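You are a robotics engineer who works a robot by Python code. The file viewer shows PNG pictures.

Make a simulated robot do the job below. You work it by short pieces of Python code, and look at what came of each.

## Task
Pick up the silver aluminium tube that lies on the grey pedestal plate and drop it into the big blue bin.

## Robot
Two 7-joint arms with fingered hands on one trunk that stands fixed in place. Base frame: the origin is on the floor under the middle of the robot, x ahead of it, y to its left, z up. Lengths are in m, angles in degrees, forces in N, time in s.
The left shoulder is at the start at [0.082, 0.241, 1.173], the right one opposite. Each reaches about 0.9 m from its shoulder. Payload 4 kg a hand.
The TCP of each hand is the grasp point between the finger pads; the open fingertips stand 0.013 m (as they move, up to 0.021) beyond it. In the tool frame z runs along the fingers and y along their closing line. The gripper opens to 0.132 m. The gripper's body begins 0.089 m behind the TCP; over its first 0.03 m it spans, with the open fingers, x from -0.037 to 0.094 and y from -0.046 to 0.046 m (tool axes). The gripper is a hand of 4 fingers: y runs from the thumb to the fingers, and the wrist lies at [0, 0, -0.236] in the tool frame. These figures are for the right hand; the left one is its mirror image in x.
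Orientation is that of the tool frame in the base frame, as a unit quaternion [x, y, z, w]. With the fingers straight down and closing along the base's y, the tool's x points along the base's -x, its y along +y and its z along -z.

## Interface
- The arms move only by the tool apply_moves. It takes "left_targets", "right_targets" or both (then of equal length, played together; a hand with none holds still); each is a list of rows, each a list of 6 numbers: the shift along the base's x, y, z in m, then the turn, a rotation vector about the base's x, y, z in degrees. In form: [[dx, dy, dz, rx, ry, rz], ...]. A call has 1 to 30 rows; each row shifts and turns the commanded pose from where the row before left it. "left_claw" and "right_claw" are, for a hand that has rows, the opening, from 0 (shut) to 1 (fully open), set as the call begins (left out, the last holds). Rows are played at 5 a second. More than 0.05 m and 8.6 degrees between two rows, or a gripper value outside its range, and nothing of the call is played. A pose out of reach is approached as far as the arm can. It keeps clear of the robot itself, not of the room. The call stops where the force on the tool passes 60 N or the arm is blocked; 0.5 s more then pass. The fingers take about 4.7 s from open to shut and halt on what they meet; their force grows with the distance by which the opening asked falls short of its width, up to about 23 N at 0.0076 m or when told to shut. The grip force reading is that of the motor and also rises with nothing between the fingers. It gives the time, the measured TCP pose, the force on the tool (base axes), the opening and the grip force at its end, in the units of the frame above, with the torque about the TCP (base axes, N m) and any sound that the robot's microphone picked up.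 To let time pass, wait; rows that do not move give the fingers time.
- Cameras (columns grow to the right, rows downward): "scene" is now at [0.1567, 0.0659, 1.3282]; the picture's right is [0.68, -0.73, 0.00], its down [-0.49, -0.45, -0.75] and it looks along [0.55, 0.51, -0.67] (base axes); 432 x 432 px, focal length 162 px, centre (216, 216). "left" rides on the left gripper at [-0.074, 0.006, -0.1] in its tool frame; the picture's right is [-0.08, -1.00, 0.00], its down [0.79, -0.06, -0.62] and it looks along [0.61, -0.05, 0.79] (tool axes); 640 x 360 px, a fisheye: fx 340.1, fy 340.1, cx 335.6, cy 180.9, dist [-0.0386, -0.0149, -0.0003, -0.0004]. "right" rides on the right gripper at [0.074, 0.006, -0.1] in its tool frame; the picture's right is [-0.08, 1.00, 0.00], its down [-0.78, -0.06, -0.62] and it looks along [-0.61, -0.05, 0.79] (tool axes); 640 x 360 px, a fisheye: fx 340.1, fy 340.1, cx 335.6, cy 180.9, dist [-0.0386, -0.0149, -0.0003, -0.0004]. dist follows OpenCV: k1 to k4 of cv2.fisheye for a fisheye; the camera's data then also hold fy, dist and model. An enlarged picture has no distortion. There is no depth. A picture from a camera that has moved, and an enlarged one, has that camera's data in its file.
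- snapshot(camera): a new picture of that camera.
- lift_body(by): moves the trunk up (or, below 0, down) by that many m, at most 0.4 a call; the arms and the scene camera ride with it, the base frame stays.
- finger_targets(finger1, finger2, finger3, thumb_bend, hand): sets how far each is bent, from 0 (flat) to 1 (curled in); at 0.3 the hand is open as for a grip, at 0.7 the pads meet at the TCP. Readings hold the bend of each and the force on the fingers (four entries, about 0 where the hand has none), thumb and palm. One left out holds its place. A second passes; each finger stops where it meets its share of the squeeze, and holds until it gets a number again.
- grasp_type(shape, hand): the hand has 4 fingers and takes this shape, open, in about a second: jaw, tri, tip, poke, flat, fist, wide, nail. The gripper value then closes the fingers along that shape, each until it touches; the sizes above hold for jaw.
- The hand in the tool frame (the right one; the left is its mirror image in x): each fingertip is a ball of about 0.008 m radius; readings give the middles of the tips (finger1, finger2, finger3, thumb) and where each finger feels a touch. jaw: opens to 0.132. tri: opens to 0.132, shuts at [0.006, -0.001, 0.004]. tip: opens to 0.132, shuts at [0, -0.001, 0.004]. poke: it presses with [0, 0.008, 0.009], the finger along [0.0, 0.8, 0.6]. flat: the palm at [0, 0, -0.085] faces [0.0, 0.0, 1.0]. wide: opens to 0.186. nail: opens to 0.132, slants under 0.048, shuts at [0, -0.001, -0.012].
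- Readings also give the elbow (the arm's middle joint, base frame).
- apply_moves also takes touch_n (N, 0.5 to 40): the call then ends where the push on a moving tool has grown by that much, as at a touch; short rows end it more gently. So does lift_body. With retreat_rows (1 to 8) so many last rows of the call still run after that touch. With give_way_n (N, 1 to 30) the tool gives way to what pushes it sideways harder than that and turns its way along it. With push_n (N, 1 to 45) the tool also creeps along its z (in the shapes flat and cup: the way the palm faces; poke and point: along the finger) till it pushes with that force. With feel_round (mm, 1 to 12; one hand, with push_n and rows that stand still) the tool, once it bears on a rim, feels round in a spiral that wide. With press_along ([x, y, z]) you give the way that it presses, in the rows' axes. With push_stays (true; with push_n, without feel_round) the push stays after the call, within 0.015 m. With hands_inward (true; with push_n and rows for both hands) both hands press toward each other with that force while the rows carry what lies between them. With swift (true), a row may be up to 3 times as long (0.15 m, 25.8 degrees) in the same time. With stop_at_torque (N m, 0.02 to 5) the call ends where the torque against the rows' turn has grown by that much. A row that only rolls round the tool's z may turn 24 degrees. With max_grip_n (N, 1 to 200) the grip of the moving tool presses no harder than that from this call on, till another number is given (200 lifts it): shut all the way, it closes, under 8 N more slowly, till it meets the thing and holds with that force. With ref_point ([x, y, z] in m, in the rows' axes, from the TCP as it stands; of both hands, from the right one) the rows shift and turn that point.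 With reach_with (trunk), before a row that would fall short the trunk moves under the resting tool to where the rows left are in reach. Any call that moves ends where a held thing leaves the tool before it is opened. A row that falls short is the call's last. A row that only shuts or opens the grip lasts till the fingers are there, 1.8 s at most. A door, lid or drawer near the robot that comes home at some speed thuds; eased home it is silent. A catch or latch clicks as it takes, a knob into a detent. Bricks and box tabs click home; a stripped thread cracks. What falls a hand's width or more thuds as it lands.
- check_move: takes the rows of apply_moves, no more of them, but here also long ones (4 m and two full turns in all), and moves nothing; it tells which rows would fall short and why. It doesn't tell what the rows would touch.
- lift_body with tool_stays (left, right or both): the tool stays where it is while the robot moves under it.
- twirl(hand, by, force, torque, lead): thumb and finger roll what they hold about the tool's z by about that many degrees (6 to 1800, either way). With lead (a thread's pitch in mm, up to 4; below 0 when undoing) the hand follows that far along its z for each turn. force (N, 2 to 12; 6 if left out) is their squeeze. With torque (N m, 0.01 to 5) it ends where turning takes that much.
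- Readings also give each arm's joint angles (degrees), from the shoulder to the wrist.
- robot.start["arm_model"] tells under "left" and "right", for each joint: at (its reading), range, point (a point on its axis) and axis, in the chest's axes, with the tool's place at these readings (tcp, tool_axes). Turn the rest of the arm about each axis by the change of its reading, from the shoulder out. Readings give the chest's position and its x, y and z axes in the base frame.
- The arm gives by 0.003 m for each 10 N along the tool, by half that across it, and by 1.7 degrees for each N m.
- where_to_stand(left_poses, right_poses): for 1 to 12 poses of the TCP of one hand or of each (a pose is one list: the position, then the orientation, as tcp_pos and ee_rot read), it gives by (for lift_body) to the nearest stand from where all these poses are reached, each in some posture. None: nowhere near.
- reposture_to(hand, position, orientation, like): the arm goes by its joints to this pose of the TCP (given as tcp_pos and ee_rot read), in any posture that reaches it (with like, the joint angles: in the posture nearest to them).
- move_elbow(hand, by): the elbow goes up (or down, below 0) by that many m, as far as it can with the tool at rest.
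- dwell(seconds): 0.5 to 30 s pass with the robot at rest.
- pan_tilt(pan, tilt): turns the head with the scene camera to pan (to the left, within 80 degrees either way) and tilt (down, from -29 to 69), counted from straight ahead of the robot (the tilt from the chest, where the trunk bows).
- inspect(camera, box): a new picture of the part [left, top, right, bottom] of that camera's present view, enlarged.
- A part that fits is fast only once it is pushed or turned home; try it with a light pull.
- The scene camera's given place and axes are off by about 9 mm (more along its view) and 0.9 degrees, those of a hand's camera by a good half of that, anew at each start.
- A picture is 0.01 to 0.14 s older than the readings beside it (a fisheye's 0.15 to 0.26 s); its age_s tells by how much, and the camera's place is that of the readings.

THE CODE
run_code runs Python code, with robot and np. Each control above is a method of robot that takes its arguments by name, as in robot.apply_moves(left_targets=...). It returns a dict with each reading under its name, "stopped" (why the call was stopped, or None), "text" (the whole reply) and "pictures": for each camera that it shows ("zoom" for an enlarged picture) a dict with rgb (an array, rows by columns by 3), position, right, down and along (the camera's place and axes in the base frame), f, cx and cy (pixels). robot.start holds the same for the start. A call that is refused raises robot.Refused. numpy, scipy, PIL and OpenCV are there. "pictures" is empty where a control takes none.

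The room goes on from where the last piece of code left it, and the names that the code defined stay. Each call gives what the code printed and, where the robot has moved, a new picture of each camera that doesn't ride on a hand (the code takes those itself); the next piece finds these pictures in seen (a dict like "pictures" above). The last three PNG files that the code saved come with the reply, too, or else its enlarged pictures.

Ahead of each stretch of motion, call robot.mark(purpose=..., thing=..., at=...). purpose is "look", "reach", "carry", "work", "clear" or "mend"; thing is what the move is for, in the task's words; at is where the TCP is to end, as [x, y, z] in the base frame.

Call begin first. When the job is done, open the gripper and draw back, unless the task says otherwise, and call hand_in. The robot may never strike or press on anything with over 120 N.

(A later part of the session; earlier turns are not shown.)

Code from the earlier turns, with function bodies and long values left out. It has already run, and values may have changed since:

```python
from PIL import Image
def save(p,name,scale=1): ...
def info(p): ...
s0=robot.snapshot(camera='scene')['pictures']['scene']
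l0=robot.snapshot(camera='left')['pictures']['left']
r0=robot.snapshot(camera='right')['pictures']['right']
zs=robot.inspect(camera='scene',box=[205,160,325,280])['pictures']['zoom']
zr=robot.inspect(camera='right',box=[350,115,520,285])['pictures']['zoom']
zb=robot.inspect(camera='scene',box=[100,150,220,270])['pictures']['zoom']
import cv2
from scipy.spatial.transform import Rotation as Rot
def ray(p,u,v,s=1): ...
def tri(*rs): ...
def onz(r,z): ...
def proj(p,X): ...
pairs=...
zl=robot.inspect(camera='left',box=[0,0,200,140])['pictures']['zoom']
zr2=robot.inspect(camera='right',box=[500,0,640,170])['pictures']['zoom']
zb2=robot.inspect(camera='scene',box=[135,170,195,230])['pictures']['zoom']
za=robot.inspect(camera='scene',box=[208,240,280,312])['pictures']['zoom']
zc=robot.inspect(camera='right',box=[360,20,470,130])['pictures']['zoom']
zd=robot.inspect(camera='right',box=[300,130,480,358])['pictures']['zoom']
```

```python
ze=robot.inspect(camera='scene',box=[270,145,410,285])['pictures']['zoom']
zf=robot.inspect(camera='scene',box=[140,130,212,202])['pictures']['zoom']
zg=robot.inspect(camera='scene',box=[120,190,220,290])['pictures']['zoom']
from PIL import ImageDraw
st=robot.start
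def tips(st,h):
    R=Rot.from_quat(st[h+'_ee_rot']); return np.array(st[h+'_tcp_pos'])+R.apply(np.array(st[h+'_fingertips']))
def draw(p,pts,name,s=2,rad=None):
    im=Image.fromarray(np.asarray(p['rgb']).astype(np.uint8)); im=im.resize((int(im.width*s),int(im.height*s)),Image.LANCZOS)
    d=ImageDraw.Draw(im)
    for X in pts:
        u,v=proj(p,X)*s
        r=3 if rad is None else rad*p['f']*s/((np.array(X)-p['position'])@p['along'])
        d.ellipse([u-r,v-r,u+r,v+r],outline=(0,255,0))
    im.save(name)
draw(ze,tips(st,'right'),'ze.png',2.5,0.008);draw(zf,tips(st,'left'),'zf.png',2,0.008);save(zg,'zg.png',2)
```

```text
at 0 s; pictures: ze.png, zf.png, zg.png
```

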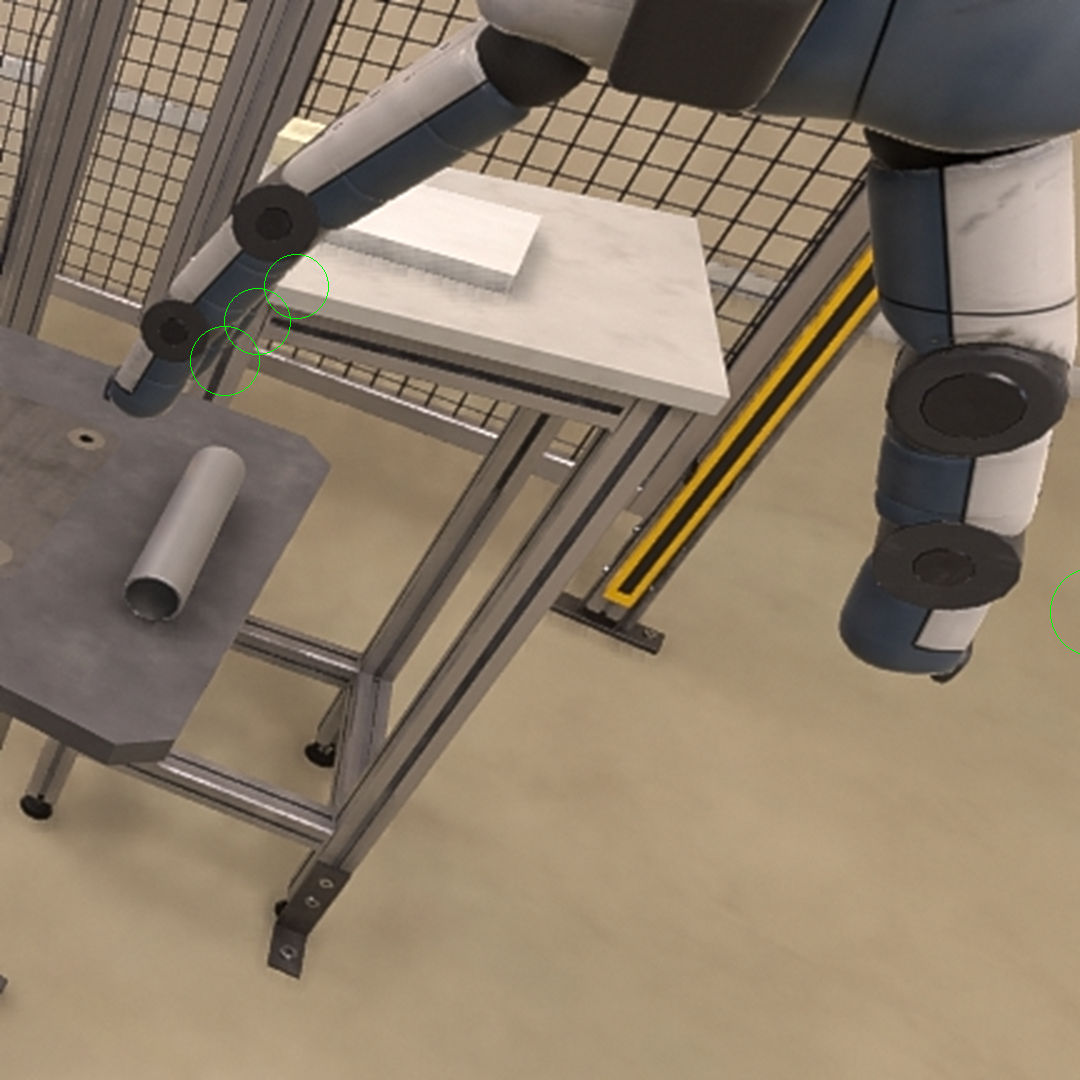

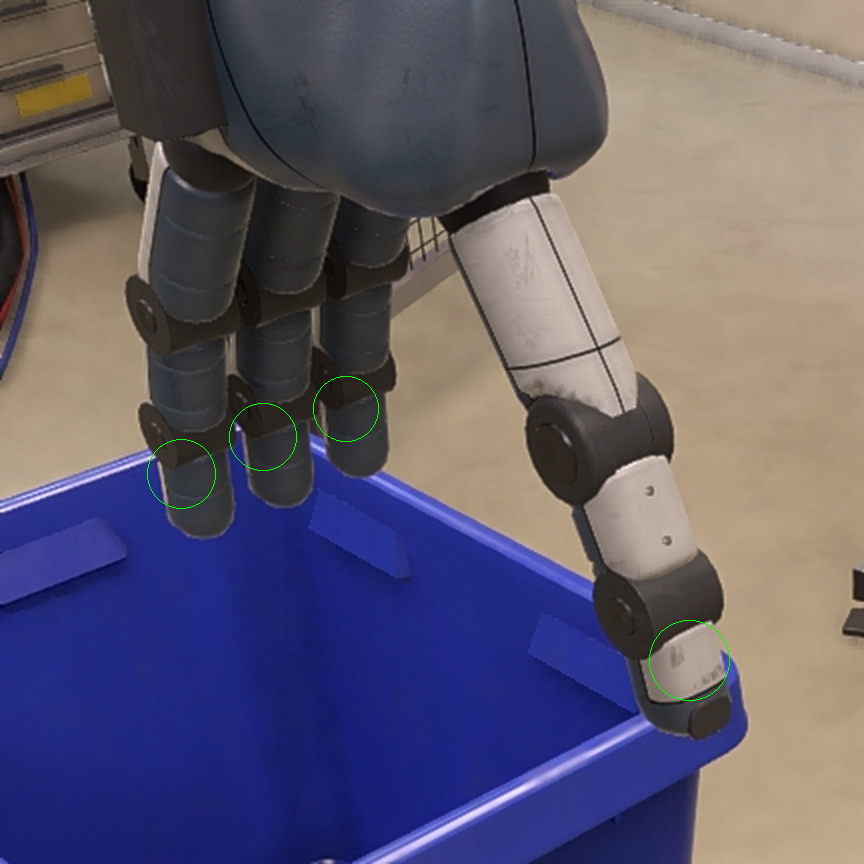

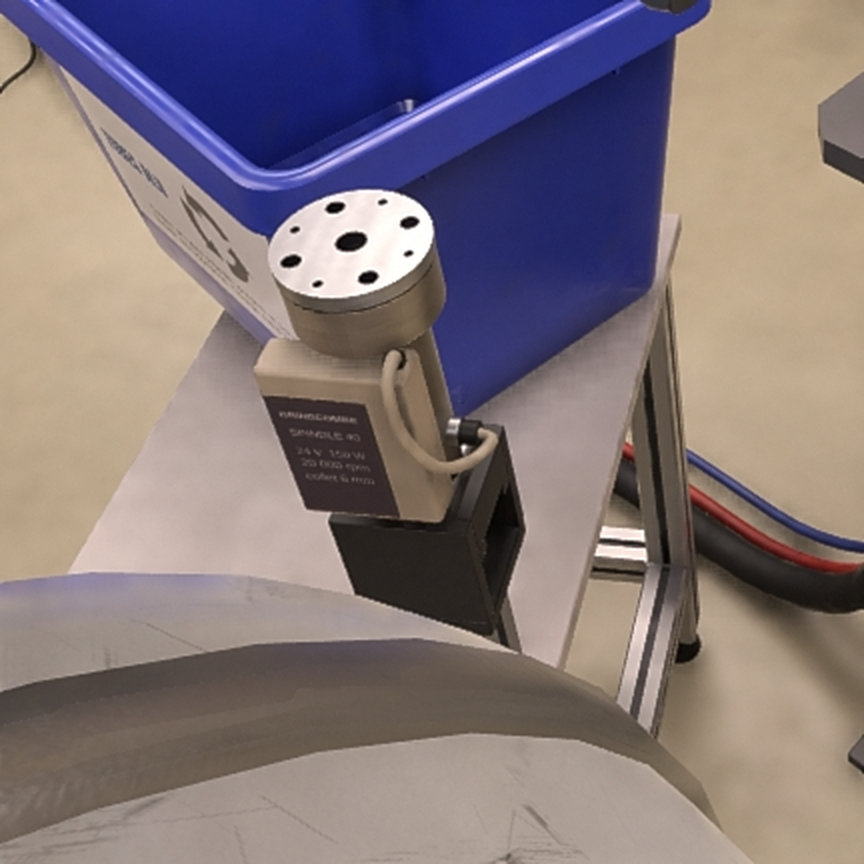

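```python
from scipy.optimize import least_squares
obs=[]  # (name, cam, pic, u, v, scale, sigma_rad)
def add(n,cam,p,u,v,s,sig=0.0015): obs.append((n,cam,p,u,v,s,sig))
for k,(a,b) in pairs.items():
    if k=='tube far top': continue
    add(k,'scene',zs,*a,2); add(k,'right',zr,*b,2)
for k,a,b in [('b1',(519,687),(160,291)),('b2',(178,432),(732,207)),('b3',(707,380),(188,800))]:
    add(k,'scene',za,*a,2); add(k,'right',zc,*b,1.5)
for k,a,b in [('tb',(287,952),(211,147)),('tc1',(729,397),(172,765)),('tc2',(696,218),(287,931)),('w1',(517,276),(386,811)),('w2',(542,216),(398,883)),('yb',(650,636),(139,571))]:
    add(k,'scene',ze,*a,2.5); add(k,'right',zd,*b,1.5)
add('spindle','scene',zb2,369,690,2); add('spindle','left',zl,916,909,1.5)
add('binN','scene',zb,365,440,2,0.005); add('binN','left',zl,678,778,1.5,0.005)
add('binL','scene',zb,117,230,2,0.006); add('binL','left',zl,95,740,1.5,0.01)
add('binR','scene',zb,724,262,2,0.006); add('binR','right',zr2,583,912,1.5,0.006)
add('tabR','scene',zg,680,215,2); add('tabR','left',zl,616,150,1.5,0.003); add('tabR','right',zr2,425,833,1.5,0.003)
add('binfloorFar','scene',zb2,463,457,2,0.004); add('binfloorFar','left',zl,270,257,1.5,0.004)
add('tabN','left',l0,674,83,2,0.003); add('tabN','right',zr2,321,447,1.5,0.003)
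add('tabL','left',l0,431,247,2,0.003); add('tabL','right',zr2,802,0,1.5,0.004)
tl=tips(st,'left'); trr=tips(st,'right')
known={'lf1':tl[0],'lf2':tl[1],'lf3':tl[2],'lt':tl[3],'rf1':trr[0],'rt':trr[3]}
add('lf1','scene',zf,357,445,2,0.004);add('lf2','scene',zf,281,475,2,0.004);add('lf3','scene',zf,200,505,2,0.004);add('lt','scene',zf,685,695,2,0.005)
add('rf1','scene',ze,146,385,2.5,0.005);add('rt','scene',ze,905,620,2.5,0.006)
planes={'plate':['hole near','hole far','c1','c2','c3','c4'],'bolts':['b1','b2','b3'],'tab':['tabR','tabN','tabL'],'t2':['tc1','tc2'],'w':['w1','w2']}
zknown={'tb':(0.01,0.006),'yb':(0.015,0.008),'b1':(0.025,0.01)}
cams=['scene','left','right']
def corr(p,c):
    # c: 6 params in camera axes
    A=np.stack([p['right'],p['down'],p['along']],1)
    q=dict(p); q['position']=np.array(p['position'])+A@c[:3]
    B=A@Rot.from_rotvec(c[3:]).as_matrix()
    q['right'],q['down'],q['along']=B[:,0],B[:,1],B[:,2]
    return q
def BA():
    names=sorted({o[0] for o in obs if o[0] not in known})
    X0=[tri(*[ray(o[2],o[3],o[4],o[5]) for o in obs if o[0]==n])[0] for n in names]
    loc=[]
    for n,cam,p,u,v,s,sig in obs:
        A=np.stack([p['right'],p['down'],p['along']],1); loc.append(np.linalg.solve(A,ray(p,u,v,s)[1]))
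    def res(x):
        C=x[:18].reshape(3,6); P=dict(zip(names,x[18:].reshape(-1,3))); P.update(known); r=[]
        for (n,cam,p,u,v,s,sig),dl in zip(obs,loc):
            q=corr(p,C[cams.index(cam)]); d=np.stack([q['right'],q['down'],q['along']],1)@dl
            e=P[n]-q['position']; e/=np.linalg.norm(e); r+=list((e-d)/sig)
        r+=list(C[0]/[.007,.007,.014,.011,.011,.011])+list(C[1]/[.004,.004,.007,.006,.006,.006])+list(C[2]/[.004,.004,.007,.006,.006,.006])
        for k,l in planes.items():
            z=np.array([P[n][2] for n in l]); r+=list((z-z.mean())/0.0007)
        for n,(z,s) in zknown.items(): r.append((P[n][2]-z)/s)
        return np.array(r)
    sol=least_squares(res,np.r_[np.zeros(18),np.ravel(X0)],loss='soft_l1',x_scale=0.01)
    C=dict(zip(cams,sol.x[:18].reshape(3,6))); P=dict(zip(names,sol.x[18:].reshape(-1,3)))
    cov=np.linalg.inv(sol.jac.T@sol.jac); sd=np.sqrt(np.diag(cov))[18:].reshape(-1,3)
    for c in cams: print(c,C[c][:3],np.degrees(C[c][3:]))
    for n,s in zip(names,sd): print(n,P[n],s)
    r=res(sol.x)[:3*len(obs)].reshape(-1,3); print([(o[0],o[1],round(float(np.linalg.norm(e)),1)) for o,e in zip(obs,r) if np.linalg.norm(e)>1.2])
    return C,P
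C,P=BA()
```

```text
scene [ 0.0022 -0.0005 -0.0272] [ 0.1445  0.4476 -0.3412]
left [-0.0024  0.0044  0.001 ] [-0.2574 -0.3243  0.0919]
right [ 0.0018  0.0004 -0.0007] [-0.2051  0.2365 -0.1851]
b1 [0.7273 0.1938 0.025 ] [0.0076 0.0052 0.0091]
b2 [0.7088 0.4741 0.025 ] [0.0076 0.006  0.0091]
b3 [1.0074 0.213  0.025 ] [0.0096 0.0059 0.0091]
binL [0.3546 0.9856 0.8909] [0.0064 0.0282 0.0152]
binN [0.3564 0.6365 0.8805] [0.0038 0.0084 0.0084]
binR [0.6548 0.6314 0.8831] [0.0153 0.0231 0.0171]
binfloorFar [0.625 0.982 0.61 ] [0.0127 0.0273 0.0252]
c1 [0.6866 0.1327 0.795 ] [0.0082 0.0027 0.008 ]
c2 [0.7134 0.1097 0.7949] [0.0087 0.0026 0.008 ]
c3 [1.0422 0.1323 0.795 ] [0.0152 0.0038 0.008 ]
c4 [1.065  0.1599 0.795 ] [0.0157 0.0041 0.008 ]
hole far [0.9494 0.2777 0.795 ] [0.0133 0.0048 0.008 ]
hole near [0.7879 0.2664 0.795 ] [0.0101 0.0043 0.008 ]
spindle [0.3181 0.4642 0.9728] [0.0024 0.0043 0.0041]
tabL [0.0879 0.6524 0.6026] [0.0059 0.0092 0.0103]
tabN [0.2786 0.399  0.6026] [0.0041 0.0052 0.0103]
tabR [0.6896 0.7089 0.6026] [0.0081 0.0091 0.0103]
tb [ 1.3002 -0.0416  0.0098] [0.0111 0.007  0.0059]
tc1 [ 1.3435 -0.0653  0.7977] [0.0622 0.0088 0.0296]
tc2 [1.684  0.0106 0.7977] [0.0833 0.007  0.0296]
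tube near [0.7909 0.1639 0.8177] [0.0124 0.0035 0.0103]
w1 [1.379  0.1044 0.8238] [0.0977 0.0067 0.0424]
w2 [1.5165 0.1159 0.8238] [0.1105 0.0078 0.0424]
yb [ 2.2119 -0.2504  0.0146] [0.0239 0.0109 0.008 ]
[]
at 0 s; pictures: none, as the robot has not moved
```

```python
zp=0.795
cr=corr(zr,C['right']); cs=corr(zs,C['scene']); cb=corr(zb,C['scene'])
a=onz(ray(cr,321,600,2),zp+.018); b=onz(ray(cr,447,585,2),zp+.018); print('diam',np.linalg.norm(a-b))
near=onz(ray(cr,384,591,2),zp+.018); neartop=onz(ray(cr,388,631,2),zp+.036); fartop=onz(ray(cr,428,991,2),zp+.036); print(near,neartop,fartop, onz(ray(cs,678,309,2),zp+.036))
ax=fartop-neartop; print('len',np.linalg.norm(ax),'yaw',np.degrees(np.arctan2(ax[1],ax[0])),'mid',(fartop+neartop)/2)
print('plate',[onz(ray(cs,*q,2),zp) for q in [(72,302),(75,333),(285,144),(320,143)]])
print('bin',[onz(ray(cb,*q,2),0.882) for q in [(365,440),(117,230),(445,105),(724,262)]])
def Rg(yaw,pitch,flip=False):
    # fingers down, leaning forward by pitch along heading yaw
    R=Rot.from_euler('z',yaw,degrees=True)*Rot.from_euler('y',-pitch,degrees=True)*Rot.from_quat([0,1,0,0])
    if flip: R=R*Rot.from_euler('z',180,degrees=True)
    return R
for h in ['left','right']:
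  for pit in [0,15,25,35,45]:
    for x in [0.86,0.885]:
        try:
            r=robot.where_to_stand(**{h+'_poses':[[x,0.185,0.815]+list(Rg(12,pit).as_quat())]}); print(h,pit,x,r['text'])
        except Exception as e: print(e)
```

```text
diam 0.035776213334184036
[0.7951 0.1652 0.813 ] [0.7941 0.1631 0.831 ] [0.9537 0.1864 0.831 ] [0.9545 0.1883 0.831 ]
len 0.16129523841805515 yaw 8.318654119351349 mid [0.8739 0.1748 0.831 ]
plate [array([0.6882, 0.553 , 0.795 ]), array([0.6607, 0.5244, 0.795 ]), array([1.0126, 0.5766, 0.795 ]), array([1.0374, 0.5534, 0.795 ])]
bin [array([0.3555, 0.6356, 0.882 ]), array([0.3587, 1.0038, 0.882 ]), array([0.6631, 1.0166, 0.882 ]), array([0.6517, 0.6272, 0.882 ])]
left 0 0.86 by: None
left 0 0.885 by: None
left 15 0.86 by: None
left 15 0.885 by: None
left 25 0.86 by: -0.1
left 25 0.885 by: None
left 35 0.86 by: -0.1
left 35 0.885 by: -0.1
left 45 0.86 by: -0.1
left 45 0.885 by: -0.1
right 0 0.86 by: None
right 0 0.885 by: None
right 15 0.86 by: None
right 15 0.885 by: None
right 25 0.86 by: None
right 25 0.885 by: None
right 35 0.86 by: None
right 35 0.885 by: None
right 45 0.86 by: None
right 45 0.885 by: None
at 0 s; pictures: scene
```

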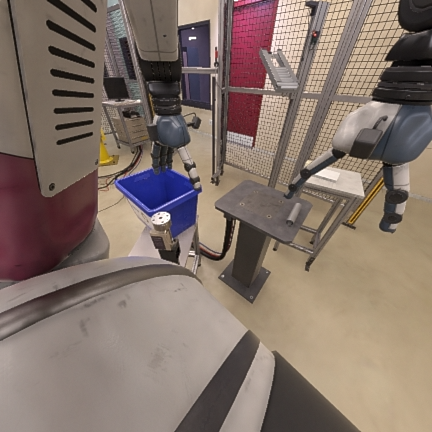

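```python
for pit in [0,10,15,20,25,30]:
    out=[]
    for x in [0.70,0.75,0.78,0.80,0.82,0.84,0.86,0.875,0.89,0.91]:
        r=robot.where_to_stand(left_poses=[[x,0.175,0.822]+list(Rg(8,pit).as_quat())]); out.append(r['by'])
    print(pit,out)
def rows_to(p0,R0,p1,R1,n=1):
    d=(np.array(p1)-np.array(p0))/n; rv=(R1*R0.inv()).as_rotvec(degrees=True)/n
    return [list(map(float,np.r_[d,rv]))]*n
p0=np.array(st['left_tcp_pos']);R0=Rot.from_quat(st['left_ee_rot'])
r=robot.check_move(left_targets=rows_to(p0,R0,[0.87,0.175,0.822],Rg(8,30),15)); print(r['text'])
r=robot.check_move(left_targets=rows_to(p0,R0,[0.51,0.80,0.92],Rg(45,20),15)); print(r['text'])
```

```text
0 [-0.1, -0.1, None, None, None, None, None, None, None, None]
10 [-0.1, -0.1, -0.1, -0.1, None, None, None, None, None, None]
15 [-0.1, -0.1, -0.1, -0.1, -0.1, None, None, None, None, None]
20 [-0.1, -0.1, -0.1, -0.1, -0.1, -0.1, None, None, None, None]
25 [-0.1, -0.1, -0.1, -0.1, -0.1, -0.1, -0.1, None, None, None]
30 [0.0, -0.1, -0.1, -0.1, -0.1, -0.1, -0.1, -0.1, None, None]
left hand would fall short: row 12, 15 (row 12: the arm would meet the robot's body; short by 0.009 m and 0.0 degrees; the last pose is in reach with the trunk moved by -0.1 m; with reach_with the robot looks for a place from which the rows are in reach)
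left fingertips at the last pose, as now bent (base frame): [[0.882, 0.25, 0.828], [0.862, 0.248, 0.817], [0.842, 0.245, 0.805], [0.882, 0.099, 0.818]]
every row is in reach
left fingertips at the last pose, as now bent (base frame): [[0.474, 0.868, 0.922], [0.458, 0.853, 0.914], [0.443, 0.838, 0.906], [0.564, 0.747, 0.915]]
at 0 s; pictures: scene
```

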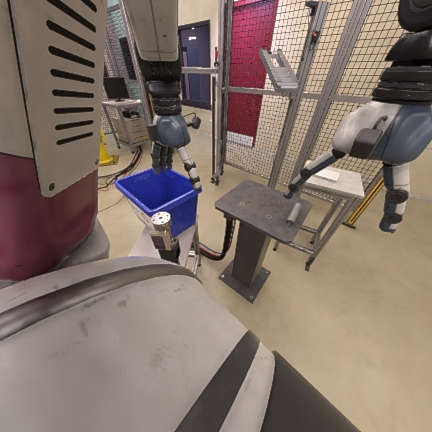

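```python
def ease(n):
    t=np.linspace(0,1,n+1); 
    # trapezoid-like smooth profile
    v=np.minimum(1,np.minimum((np.arange(n)+0.7)/2.7,(n-np.arange(n)-0.3)/2.7)); return np.r_[0,np.cumsum(v)/v.sum()]
def line_rows(p0,R0,p1,R1,n):
    s=np.diff(ease(n)); d=np.array(p1)-np.array(p0); rv=(R1*R0.inv()).as_rotvec(degrees=True)
    return [list(map(float,np.r_[d*k,rv*k])) for k in s]
pr0=np.array(st['right_tcp_pos']);Rr0=Rot.from_quat(st['right_ee_rot'])
for tgt in [[0.76,0.17,1.08],[0.78,0.17,1.08],[0.80,0.17,1.08]]:
    L=line_rows(p0,R0,tgt,Rg(8,25),13)
    print(tgt,np.abs(np.linalg.norm(np.array(L)[:,:3],axis=1)).max())
    print(' alone:',robot.check_move(left_targets=L)['text'].split('\n')[0])
    Rr=line_rows(pr0,Rr0,[0.458,-0.12,1.174],Rr0,13)
    print(' both:',robot.check_move(left_targets=L,right_targets=Rr)['text'].split('\n')[0])
r=robot.check_move(left_targets=L,right_targets=Rr); print(r)
```

```text
[0.76, 0.17, 1.08] 0.04210538363265959
 alone: left hand would fall short: row 1, 2, 3, 4, 5, 6, 7, 8, 9, 10, 11, 12, 13 (row 1: the arm would meet the robot's body; short by 0.004 m and 0.0 degrees; another posture of the arm reaches the last pose; with reach_with the robot looks for a place from which the rows are in reach)
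 both: left hand would fall short: row 1, 2, 3, 4, 5, 6, 7, 8, 9, 10, 11, 12, 13 (row 1: the arm would meet the robot's body; short by 0.004 m and 0.0 degrees; another posture of the arm reaches the last pose; with reach_with the robot looks for a place from which the rows are in reach)
[0.78, 0.17, 1.08] 0.043692330869495144
 alone: left hand would fall short: row 2, 3, 4, 5, 6, 7, 8, 9, 10, 11, 12, 13 (row 2: the arm would meet the robot's body; short by 0.027 m and 1.0 degrees; another posture of the arm reaches the last pose; with reach_with the robot looks for a place from which the rows are in reach)
 both: left hand would fall short: row 2, 3, 4, 5, 6, 7, 8, 9, 10, 11, 12, 13 (row 2: the arm would meet the robot's body; short by 0.027 m and 1.0 degrees; another posture of the arm reaches the last pose; with reach_with the robot looks for a place from which the rows are in reach)
[0.8, 0.17, 1.08] 0.0452997046991309
 alone: left hand would fall short: row 2 (row 2: the arm would meet the robot's body; short by 0.019 m and 1.0 degrees; another posture of the arm reaches the last pose; with reach_with the robot looks for a place from which the rows are in reach)
 both: left hand would fall short: row 2 (row 2: the arm would meet the robot's body; short by 0.019 m and 1.0 degrees; another posture of the arm reaches the last pose; with reach_with the robot looks for a place from which the rows are in reach)
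{'stopped': None, 'text': "left hand would fall short: row 2 (row 2: the arm would meet the robot's body; short by 0.019 m and 1.0 degrees; another posture of the arm reaches the last pose; with reach_with the robot looks for a place from which the rows are in reach)\nleft fingertips at the last pose, as now bent (base frame): [[0.813, 0.246, 1.084], [0.792, 0.243, 1.075], [0.771, 0.24, 1.065], [0.813, 0.095, 1.076]]\nright fingertips at the last pose, as now bent (base frame): [[0.434, -0.046, 1.169], [0.457, -0.046, 1.169], [0.48, -0.046, 1.169], [0.457, -0.195, 1.17]]", 'left hand would fall short': "row 2 (row 2: the arm would meet the robot's body; short by 0.019 m and 1.0 degrees; another posture of the arm reaches the last pose; with reach_with the robot looks for a place from which the rows are in reach)", 'left fingertips at the last pose, as now bent (base frame)': [[0.813, 0.246, 1.084], [0.792, 0.243, 1.075], [0.771, 0.24, 1.065], [0.813, 0.095, 1.076]], 'right fingertips at the last pose, as now bent (base frame)': [[0.434, -0.046, 1.169], [0.457, -0.046, 1.169], [0.48, -0.046, 1.169], [0.457, -0.195, 1.17]], 'pictures': {}}
at 0 s; pictures: scene
```

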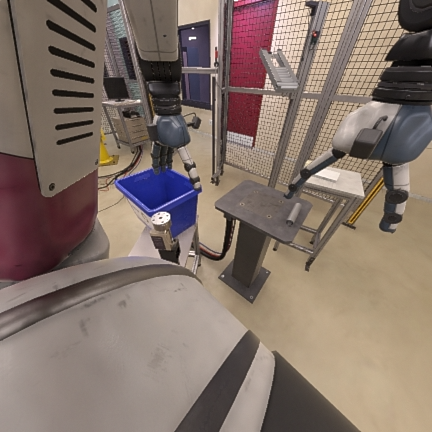

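```python
from math import comb
def bez_rows(ctrl,R0,R1,n,r0=0.0,r1=1.0):
    ctrl=np.array(ctrl,float); k=len(ctrl)-1; t=np.linspace(0,1,600)
    B=sum(comb(k,i)*((1-t)**(k-i)*t**i)[:,None]*ctrl[i] for i in range(k+1))
    s=np.r_[0,np.cumsum(np.linalg.norm(np.diff(B,axis=0),axis=1))]; s/=s[-1]
    e=ease(n); Pp=np.stack([np.interp(e,s,B[:,j]) for j in range(3)],1)
    f=np.clip((e-r0)/(r1-r0),0,1); rv=(R1*R0.inv()).as_rotvec(degrees=True)
    return [list(map(float,np.r_[d,rv*g])) for d,g in zip(np.diff(Pp,axis=0),np.diff(f))]
for tgt in [[0.76,0.17,1.07],[0.78,0.17,1.07],[0.80,0.17,1.07]]:
  for c in [[0.60,0.40,1.09],[0.66,0.36,1.08],[0.6,0.33,1.07]]:
    L=bez_rows([p0,c,tgt],R0,Rg(8,25),14)
    print(tgt,c,np.abs(np.linalg.norm(np.array(L)[:,:3],axis=1)).max())
    print(' alone:',robot.check_move(left_targets=L)['text'].split('\n')[0][:170])
    Rr=line_rows(pr0,Rr0,[0.458,-0.12,1.174],Rr0,14)
    print(' both:',robot.check_move(left_targets=L,right_targets=Rr)['text'].split('\n')[0][:170])
```

```text
[0.76, 0.17, 1.07] [0.6, 0.4, 1.09] 0.04020583101021572
 alone: every row is in reach
 both: every row is in reach
[0.76, 0.17, 1.07] [0.66, 0.36, 1.08] 0.04014548611781643
 alone: every row is in reach
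 both: every row is in reach
[0.76, 0.17, 1.07] [0.6, 0.33, 1.07] 0.03908557499433786
 alone: every row is in reach
 both: every row is in reach
[0.78, 0.17, 1.07] [0.6, 0.4, 1.09] 0.041498356187480885
 alone: every row is in reach
 both: every row is in reach
[0.78, 0.17, 1.07] [0.66, 0.36, 1.08] 0.04139140413069151
 alone: every row is in reach
 both: every row is in reach
[0.78, 0.17, 1.07] [0.6, 0.33, 1.07] 0.040462576076515315
 alone: every row is in reach
 both: every row is in reach
[0.8, 0.17, 1.07] [0.6, 0.4, 1.09] 0.04282901779542488
 alone: every row is in reach
 both: every row is in reach
[0.8, 0.17, 1.07] [0.66, 0.36, 1.08] 0.04268661539382417
 alone: every row is in reach
 both: every row is in reach
[0.8, 0.17, 1.07] [0.6, 0.33, 1.07] 0.041873468372304413
 alone: every row is in reach
 both: every row is in reach
at 0 s; pictures: scene
```

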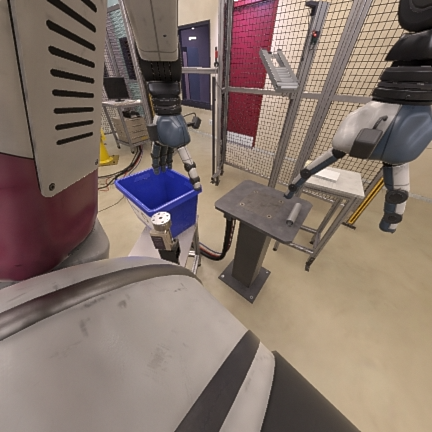

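```python
for z in [1.0,0.97,0.93,0.88]:
  for x in [0.76,0.80,0.82]:
    L=bez_rows([p0,[0.62,0.36,1.08],[0.80,0.165,1.07]],R0,Rg(8,25),14)+line_rows([0.80,0.165,1.07],R0,[x,0.165,z],R0,5)
    Rr=line_rows(pr0,Rr0,[0.458,-0.08,1.174],Rr0,14)+[[0]*6]*5
    print(x,z,' alone:',robot.check_move(left_targets=L)['text'].split('\n')[0][:190])
    print('     both:',robot.check_move(left_targets=L,right_targets=Rr)['text'].split('\n')[0][:190])
```

```text
0.76 1.0  alone: every row is in reach
     both: every row is in reach
0.8 1.0  alone: every row is in reach
     both: every row is in reach
0.82 1.0  alone: every row is in reach
     both: every row is in reach
0.76 0.97  alone: every row is in reach
     both: every row is in reach
0.8 0.97  alone: every row is in reach
     both: every row is in reach
0.82 0.97  alone: left hand would fall short: row 19 (row 19: the arm would meet the other arm; short by 0.01 m and 0.0 degrees; another posture of the arm reaches the last pose; with reach_with the robot loo
     both: every row is in reach
0.76 0.93  alone: every row is in reach
     both: every row is in reach
0.8 0.93  alone: every row is in reach
     both: every row is in reach
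0.82 0.93  alone: left hand would fall short: row 18 (row 18: the arm would meet the other arm; short by 0.011 m and 0.0 degrees; another posture of the arm reaches the last pose; with reach_with the robot lo
     both: every row is in reach
0.76 0.88  alone: left hand would fall short: row 18 (row 18: the arm would meet the robot's body; short by 0.032 m and 0.0 degrees; another posture of the arm reaches the last pose; with reach_with the robot
     both: every row is in reach
0.8 0.88  alone: left hand would fall short: row 18 (row 18: the arm would meet the other arm; short by 0.042 m and 0.0 degrees; another posture of the arm reaches the last pose; with reach_with the robot lo
     both: every row is in reach
0.82 0.88  alone: left hand would fall short: row 17 (row 17: the arm would meet the other arm; short by 0.011 m and 0.0 degrees; another posture of the arm reaches the last pose; with reach_with the robot lo
     both: every row is in reach
at 0 s; pictures: scene
```

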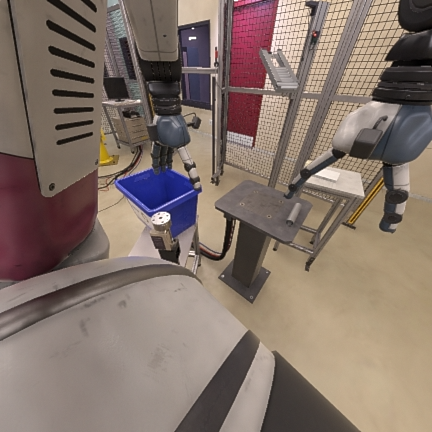

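```python
for pit in [15,20,25,30]:
  for x in [0.82,0.84,0.855,0.87,0.885]:
    L=bez_rows([p0,[0.66,0.38,1.10],[x-0.04,0.17,1.02],[x,0.174,0.826]],R0,Rg(8,pit),20,0,0.8)
    Rr=line_rows(pr0,Rr0,[0.458,-0.10,1.174],Rr0,10)+[[0]*6]*10
    print(pit,x,robot.check_move(left_targets=L,right_targets=Rr)['text'].split('\n')[0][:260])
```

```text
15 0.82 left hand would fall short: row 17, 18, 19, 20 (row 17: the arm is stretched; short by 0.007 m and 0.0 degrees; the last pose is in reach with the trunk moved by -0.1 m; with reach_with the robot looks for a place from which the rows are in reach)
15 0.84 left hand would fall short: row 16, 17, 18, 19, 20 (row 16: the arm is stretched; short by 0.009 m and 0.0 degrees; the last pose is in reach with the trunk moved by -0.15 m; with reach_with the robot looks for a place from which the rows are in reach)
15 0.855 left hand would fall short: row 16, 17, 18, 19, 20 (row 16: the arm is stretched; short by 0.035 m and 0.0 degrees; the last pose is in reach with the trunk moved by -0.15 m; with reach_with the robot looks for a place from which the rows are in reach)
15 0.87 left hand would fall short: row 15, 16, 17, 18, 19 (row 15: the arm is stretched; short by 0.022 m and 1.0 degrees; the last pose is in reach with the trunk moved by -0.1 m; with reach_with the robot looks for a place from which the rows are in reach)
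15 0.885 left hand would fall short: row 14, 15, 16, 17, 18, 19 (row 14: the arm is stretched; short by 0.006 m and 0.0 degrees; the last pose is in reach with the trunk moved by -0.15 m; with reach_with the robot looks for a place from which the rows are in reach)
20 0.82 left hand would fall short: row 19, 20 (row 19: the arm is stretched; short by 0.02 m and 0.0 degrees; the last pose is in reach with the trunk moved by -0.1 m; with reach_with the robot looks for a place from which the rows are in reach)
20 0.84 left hand would fall short: row 17, 18, 19, 20 (row 17: the arm is stretched; short by 0.008 m and 0.0 degrees; the last pose is in reach with the trunk moved by -0.1 m; with reach_with the robot looks for a place from which the rows are in reach)
20 0.855 left hand would fall short: row 17, 18, 19, 20 (row 17: the arm is stretched; short by 0.034 m and 0.0 degrees; the last pose is in reach with the trunk moved by -0.15 m; with reach_with the robot looks for a place from which the rows are in reach)
20 0.87 left hand would fall short: row 16, 17, 18, 19, 20 (row 16: the arm is stretched; short by 0.021 m and 0.0 degrees; the last pose is in reach with the trunk moved by -0.15 m; with reach_with the robot looks for a place from which the rows are in reach)
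20 0.885 left hand would fall short: row 15, 16, 17, 18, 19, 20 (row 15: the arm is stretched; short by 0.008 m and 0.0 degrees; the last pose is in reach with the trunk moved by -0.1 m; with reach_with the robot looks for a place from which the rows are in reach)
25 0.82 every row is in reach
25 0.84 left hand would fall short: row 19, 20 (row 19: the arm is stretched; short by 0.024 m and 0.0 degrees; the last pose is in reach with the trunk moved by -0.1 m; with reach_with the robot looks for a place from which the rows are in reach)
25 0.855 left hand would fall short: row 18, 19, 20 (row 18: the arm is stretched; short by 0.036 m and 0.0 degrees; the last pose is in reach with the trunk moved by -0.1 m; with reach_with the robot looks for a place from which the rows are in reach)
25 0.87 left hand would fall short: row 17, 18, 19, 20 (row 17: the arm is stretched; short by 0.026 m and 0.0 degrees; the last pose is in reach with the trunk moved by -0.15 m; with reach_with the robot looks for a place from which the rows are in reach)
25 0.885 left hand would fall short: row 16, 17, 18, 19, 20 (row 16: the arm is stretched; short by 0.01 m and 0.0 degrees; the last pose is in reach with the trunk moved by -0.15 m; with reach_with the robot looks for a place from which the rows are in reach)
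30 0.82 every row is in reach
30 0.84 every row is in reach
30 0.855 left hand would fall short: row 19, 20 (row 19: the arm is stretched; short by 0.021 m and 0.0 degrees; the last pose is in reach with the trunk moved by -0.1 m; with reach_with the robot looks for a place from which the rows are in reach)
30 0.87 left hand would fall short: row 18, 19, 20 (row 18: the arm is stretched; short by 0.028 m and 0.0 degrees; the last pose is in reach with the trunk moved by -0.1 m; with reach_with the robot looks for a place from which the rows are in reach)
30 0.885 left hand would fall short: row 17, 18, 19, 20 (row 17: the arm is stretched; short by 0.018 m and 0.0 degrees; the last pose is in reach with the trunk moved by -0.15 m; with reach_with the robot looks for a place from which the rows are in reach)
at 0 s; pictures: scene
```

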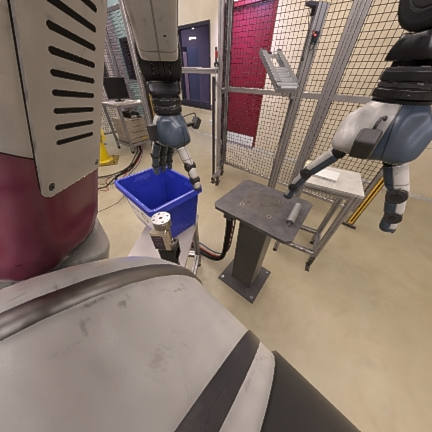

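```python
for pit in [0,5,10,15]:
  for x in [0.84,0.87,0.90,0.93,0.97]:
    L=bez_rows([p0,[0.66,0.38,1.10],[x-0.04,0.17,1.02],[x,0.174,0.826]],R0,Rg(8,pit),20,0,0.8)
    Rr=line_rows(pr0,Rr0,[0.458,-0.10,1.174],Rr0,10)+[[0]*6]*10
    t=robot.check_move(left_targets=L,right_targets=Rr)['text'].split('\n')
    print(pit,x,t[0].split(';')[2:4], t[1][-110:])
for pit in [10,15,20]:
  for x in [0.78,0.80,0.82]:
    L=bez_rows([p0,[0.62,0.36,1.08],[x,0.165,1.07]],R0,Rg(8,pit),14)
    Rr=line_rows(pr0,Rr0,[0.458,-0.10,1.174],Rr0,10)+[[0]*6]*4
    print(pit,x,robot.check_move(left_targets=L,right_targets=Rr)['text'].split('\n')[0][:160])
```

```text
0 0.84 [' the last pose is in reach with the trunk moved by -0.15 m', ' with reach_with the robot looks for a place from which the rows are in reach)'] ow bent (base frame): [[0.853, 0.249, 0.82], [0.83, 0.246, 0.82], [0.807, 0.243, 0.82], [0.851, 0.098, 0.821]]
0 0.87 [' no clear posture reaches the last pose from here', ' with reach_with the robot looks for a place from which the rows are in reach)'] now bent (base frame): [[0.883, 0.25, 0.82], [0.86, 0.246, 0.82], [0.837, 0.243, 0.82], [0.881, 0.098, 0.821]]
0 0.9 [' no clear posture reaches the last pose from here', ' with reach_with the robot looks for a place from which the rows are in reach)'] now bent (base frame): [[0.913, 0.25, 0.82], [0.89, 0.247, 0.82], [0.867, 0.243, 0.82], [0.911, 0.098, 0.821]]
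0 0.93 [' no clear posture reaches the last pose from here', ' with reach_with the robot looks for a place from which the rows are in reach)']  now bent (base frame): [[0.942, 0.25, 0.82], [0.92, 0.246, 0.82], [0.897, 0.243, 0.82], [0.94, 0.098, 0.821]]
0 0.97 [' no clear posture reaches the last pose from here', ' with reach_with the robot looks for a place from which the rows are in reach)'] ow bent (base frame): [[0.983, 0.249, 0.82], [0.96, 0.246, 0.82], [0.937, 0.243, 0.82], [0.981, 0.098, 0.821]]
5 0.84 [' the last pose is in reach with the trunk moved by -0.15 m', ' with reach_with the robot looks for a place from which the rows are in reach)']  bent (base frame): [[0.853, 0.249, 0.822], [0.83, 0.246, 0.82], [0.808, 0.243, 0.818], [0.851, 0.098, 0.821]]
5 0.87 [' no clear posture reaches the last pose from here', ' with reach_with the robot looks for a place from which the rows are in reach)'] w bent (base frame): [[0.883, 0.25, 0.822], [0.86, 0.246, 0.82], [0.837, 0.243, 0.818], [0.881, 0.098, 0.821]]
5 0.9 [' no clear posture reaches the last pose from here', ' with reach_with the robot looks for a place from which the rows are in reach)'] w bent (base frame): [[0.913, 0.25, 0.822], [0.89, 0.247, 0.82], [0.868, 0.243, 0.818], [0.911, 0.098, 0.821]]
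5 0.93 [' no clear posture reaches the last pose from here', ' with reach_with the robot looks for a place from which the rows are in reach)'] w bent (base frame): [[0.943, 0.25, 0.822], [0.92, 0.246, 0.82], [0.897, 0.243, 0.818], [0.941, 0.098, 0.821]]
5 0.97 [' no clear posture reaches the last pose from here', ' with reach_with the robot looks for a place from which the rows are in reach)']  bent (base frame): [[0.983, 0.249, 0.822], [0.96, 0.246, 0.82], [0.937, 0.243, 0.818], [0.981, 0.098, 0.821]]
10 0.84 [' the last pose is in reach with the trunk moved by -0.1 m', ' with reach_with the robot looks for a place from which the rows are in reach)'] bent (base frame): [[0.853, 0.249, 0.824], [0.831, 0.246, 0.82], [0.808, 0.243, 0.816], [0.851, 0.098, 0.821]]
10 0.87 [' the last pose is in reach with the trunk moved by -0.15 m', ' with reach_with the robot looks for a place from which the rows are in reach)']  bent (base frame): [[0.883, 0.25, 0.824], [0.861, 0.247, 0.82], [0.838, 0.243, 0.816], [0.881, 0.098, 0.821]]
10 0.9 [' no clear posture reaches the last pose from here', ' with reach_with the robot looks for a place from which the rows are in reach)']  bent (base frame): [[0.913, 0.25, 0.824], [0.891, 0.247, 0.82], [0.868, 0.244, 0.816], [0.911, 0.098, 0.821]]
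10 0.93 [' no clear posture reaches the last pose from here', ' with reach_with the robot looks for a place from which the rows are in reach)'] w bent (base frame): [[0.943, 0.25, 0.824], [0.92, 0.247, 0.82], [0.898, 0.243, 0.816], [0.941, 0.098, 0.821]]
10 0.97 [' no clear posture reaches the last pose from here', ' with reach_with the robot looks for a place from which the rows are in reach)'] bent (base frame): [[0.983, 0.249, 0.824], [0.961, 0.246, 0.82], [0.938, 0.243, 0.816], [0.981, 0.098, 0.821]]
15 0.84 [' the last pose is in reach with the trunk moved by -0.15 m', ' with reach_with the robot looks for a place from which the rows are in reach)'] bent (base frame): [[0.853, 0.249, 0.826], [0.831, 0.246, 0.82], [0.809, 0.243, 0.814], [0.852, 0.098, 0.821]]
15 0.87 [' the last pose is in reach with the trunk moved by -0.1 m', ' with reach_with the robot looks for a place from which the rows are in reach)']  bent (base frame): [[0.883, 0.25, 0.826], [0.861, 0.247, 0.82], [0.839, 0.244, 0.814], [0.882, 0.098, 0.821]]
15 0.9 [' the last pose is in reach with the trunk moved by -0.15 m', ' with reach_with the robot looks for a place from which the rows are in reach)']  bent (base frame): [[0.913, 0.25, 0.826], [0.891, 0.247, 0.82], [0.869, 0.244, 0.814], [0.912, 0.098, 0.821]]
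15 0.93 [' no clear posture reaches the last pose from here', ' with reach_with the robot looks for a place from which the rows are in reach)']  bent (base frame): [[0.943, 0.25, 0.826], [0.921, 0.247, 0.82], [0.899, 0.244, 0.814], [0.942, 0.098, 0.821]]
15 0.97 [' no clear posture reaches the last pose from here', ' with reach_with the robot looks for a place from which the rows are in reach)'] bent (base frame): [[0.983, 0.249, 0.826], [0.961, 0.246, 0.82], [0.939, 0.243, 0.814], [0.982, 0.098, 0.821]]
10 0.78 left hand would fall short: row 13, 14 (row 13: the arm is stretched; short by 0.008 m and 0.0 degrees; the last pose is in reach with the trunk moved by -0.05 
10 0.8 left hand would fall short: row 12, 13, 14 (row 12: the arm is stretched; short by 0.009 m and 0.0 degrees; the last pose is in reach with the trunk moved by -0
10 0.82 left hand would fall short: row 12, 13, 14 (row 12: the arm is stretched; short by 0.034 m and 1.0 degrees; the last pose is in reach with the trunk moved by -0
15 0.78 every row is in reach
15 0.8 left hand would fall short: row 13, 14 (row 13: the arm is stretched; short by 0.007 m and 0.0 degrees; the last pose is in reach with the trunk moved by -0.05 
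15 0.82 left hand would fall short: row 12, 13, 14 (row 12: the arm is stretched; short by 0.008 m and 0.0 degrees; the last pose is in reach with the trunk moved by -0
20 0.78 every row is in reach
20 0.8 every row is in reach
20 0.82 left hand would fall short: row 13, 14 (row 13: the arm is stretched; short by 0.005 m and 0.0 degrees; the last pose is in reach with the trunk moved by -0.05
at 0 s; pictures: scene
```

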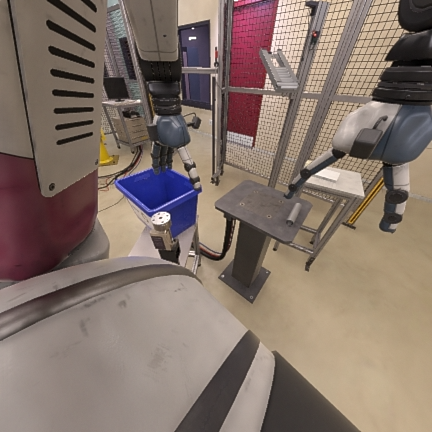

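```python
def show(r,h='left'):
    print('stopped:',r['stopped'],'clock',r['clock'])
    for k in ['tcp_pos','ee_rot','ft_force','wrist_torque','opening','grip_force','bend','finger forces','fingertips','joint angles','elbow']: print(' ',k,r.get(h+'_'+k))
    print(' right',r.get('right_tcp_pos'),'chest',r.get('chest position'),r.get('chest axes'),r.get('trunk travel left (down, up)'))
    for k in r:
        if k not in st and k!='pictures': print(' +',k,r[k])
tgt=[0.78,0.165,1.07]
L=bez_rows([p0,[0.62,0.36,1.08],tgt],R0,Rg(8,16),14)
Rr=line_rows(pr0,Rr0,[0.458,-0.10,1.174],Rr0,10)+[[0]*6]*4
t=robot.check_move(left_targets=L,right_targets=Rr)['text']; print(t)
if t.startswith('every row'):
    robot.mark(purpose='reach',thing='silver aluminium tube',at=tgt)
    r=robot.apply_moves(left_targets=L,right_targets=Rr,left_claw=0.58); show(r)
    s1=robot.snapshot(camera='scene')['pictures']['scene']
    l1=robot.snapshot(camera='left')['pictures']['left']
    r1=robot.snapshot(camera='right')['pictures']['right']
    save(s1,'s1.png',2);save(l1,'l1.png',2);save(r1,'r1.png',2)
```

```text
every row is in reach
left fingertips at the last pose, as now bent (base frame): [[0.793, 0.241, 1.071], [0.771, 0.238, 1.064], [0.749, 0.235, 1.058], [0.792, 0.089, 1.065]]
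right fingertips at the last pose, as now bent (base frame): [[0.434, -0.026, 1.169], [0.457, -0.026, 1.169], [0.48, -0.026, 1.169], [0.457, -0.175, 1.17]]
stopped: None clock 3.3
  tcp_pos [0.779, 0.1649, 1.0702]
  ee_rot [-0.066, 0.988, 0.009, 0.138]
  ft_force [-0.3, 0.7, -0.6]
  wrist_torque [0.01, 0.01, -0.03]
  opening 0.0768
  grip_force 0.1
  bend [0.47, 0.47, 0.47, 0.48]
  finger forces [0.0, 0.0, 0.0, 0.1, 0.1, 0.0]
  fingertips [[-0.0232, 0.0462, 0.0059], [-0.0004, 0.0468, 0.0059], [0.0227, 0.0463, 0.0057], [0.0005, -0.0469, 0.004]]
  joint angles [122.4, -14.2, -24.2, 32.3, 25.6, -70.4, 97.9]
  elbow [0.3944, 0.1684, 1.2896]
 right [0.4583, -0.0998, 1.1743] chest [0.0622, 0.0003, 1.176] [[0.9924, -0.0001, -0.1232], [0.0, 1.0, -0.0001], [0.1232, 0.0001, 0.9924]] [-0.186, 0.165]
 + left joints allow a turn about the tool's z of [280.0, -70.0]
 + right joints allow a turn about the tool's z of [220.0, -160.0]
at 3 s; pictures: scene, s1.png, l1.png, r1.png
```

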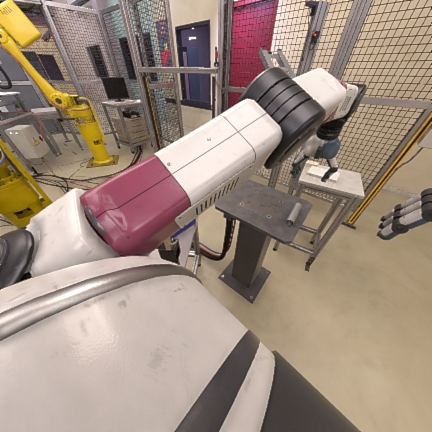

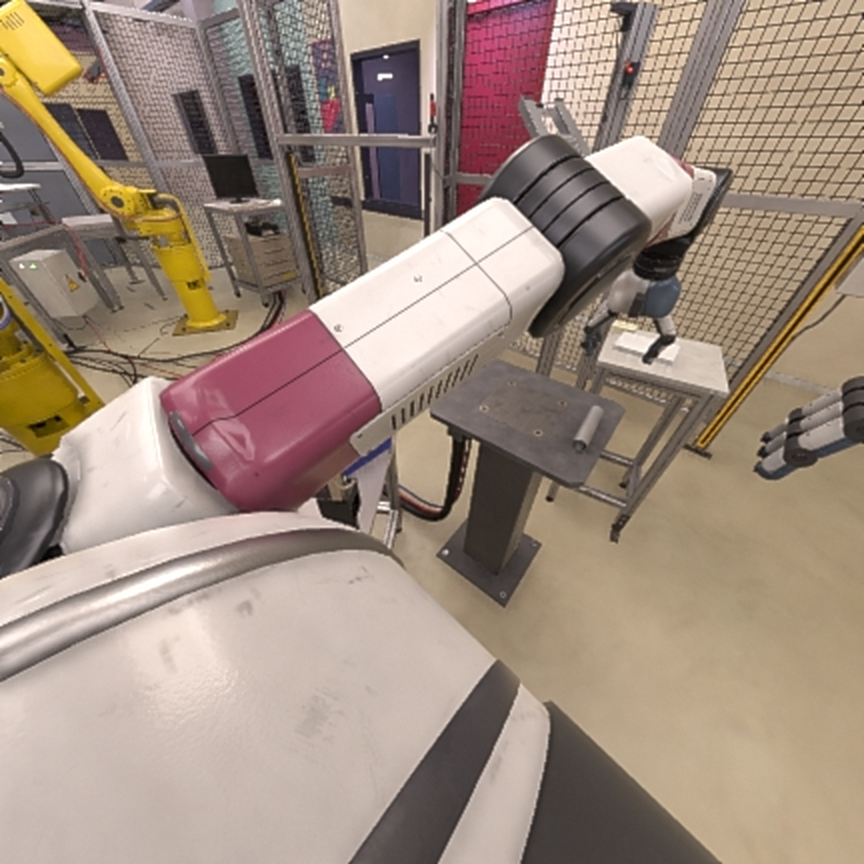

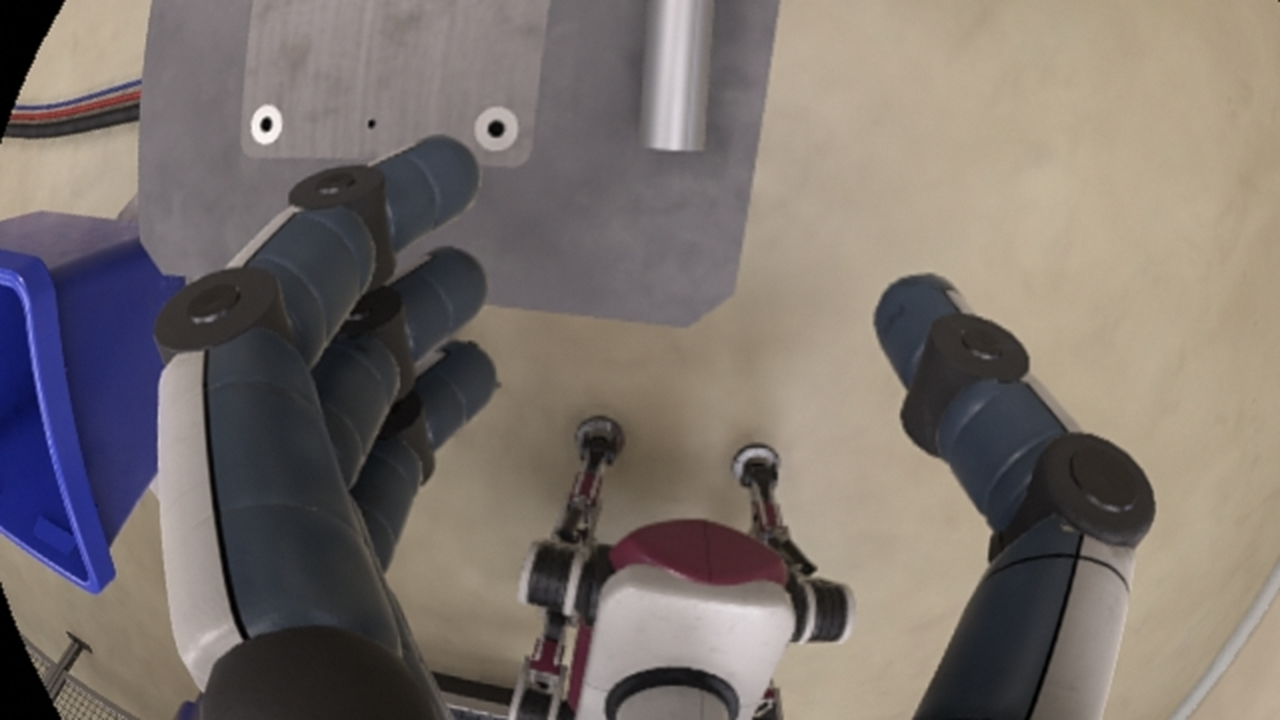

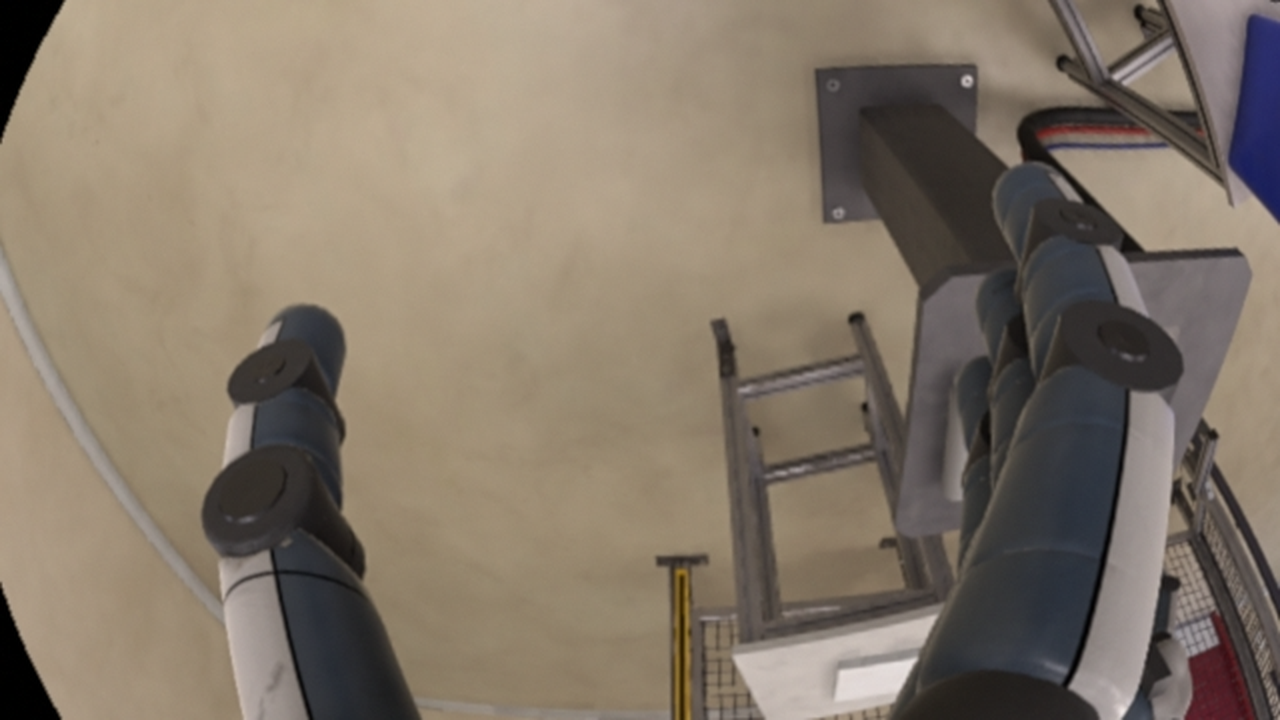

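```python
rA=r
zl1=robot.inspect(camera='left',box=[120,0,440,60])['pictures']['zoom']; print(info(zl1))
zl1b=robot.inspect(camera='left',box=[215,0,395,180])['pictures']['zoom']; print(info(zl1b))
zs1=robot.inspect(camera='scene',box=[280,130,352,202])['pictures']['zoom']
draw(corr(zl1,C['left']),[P[k] for k in planes['plate']]+[neartop,fartop],'zl1.png',2)
draw(corr(zl1b,C['left']),[P[k] for k in planes['plate']]+[neartop,fartop],'zl1b.png',2)
draw(corr(zs1,C['scene']),tips(rA,'left'),'zs1.png',2,0.008)
```

```text
{'position': array([0.8208, 0.1746, 1.1845]), 'right': array([ 0.2074, -0.978 ,  0.0206]), 'down': array([-0.9072, -0.1843,  0.3782]), 'along': array([-0.3661, -0.0971, -0.9255]), 'f': 512.5, 'cx': 455.0, 'cy': 607.6, 'age_s': 0.178}
{'position': array([0.8208, 0.1746, 1.1845]), 'right': array([ 0.2074, -0.978 ,  0.0206]), 'down': array([-0.9072, -0.1843,  0.3782]), 'along': array([-0.3661, -0.0971, -0.9255]), 'f': 1012.3, 'cx': 433.4, 'cy': 642.6, 'age_s': 0.178}
at 3 s; pictures: zl1.png, zl1b.png, zs1.png
```

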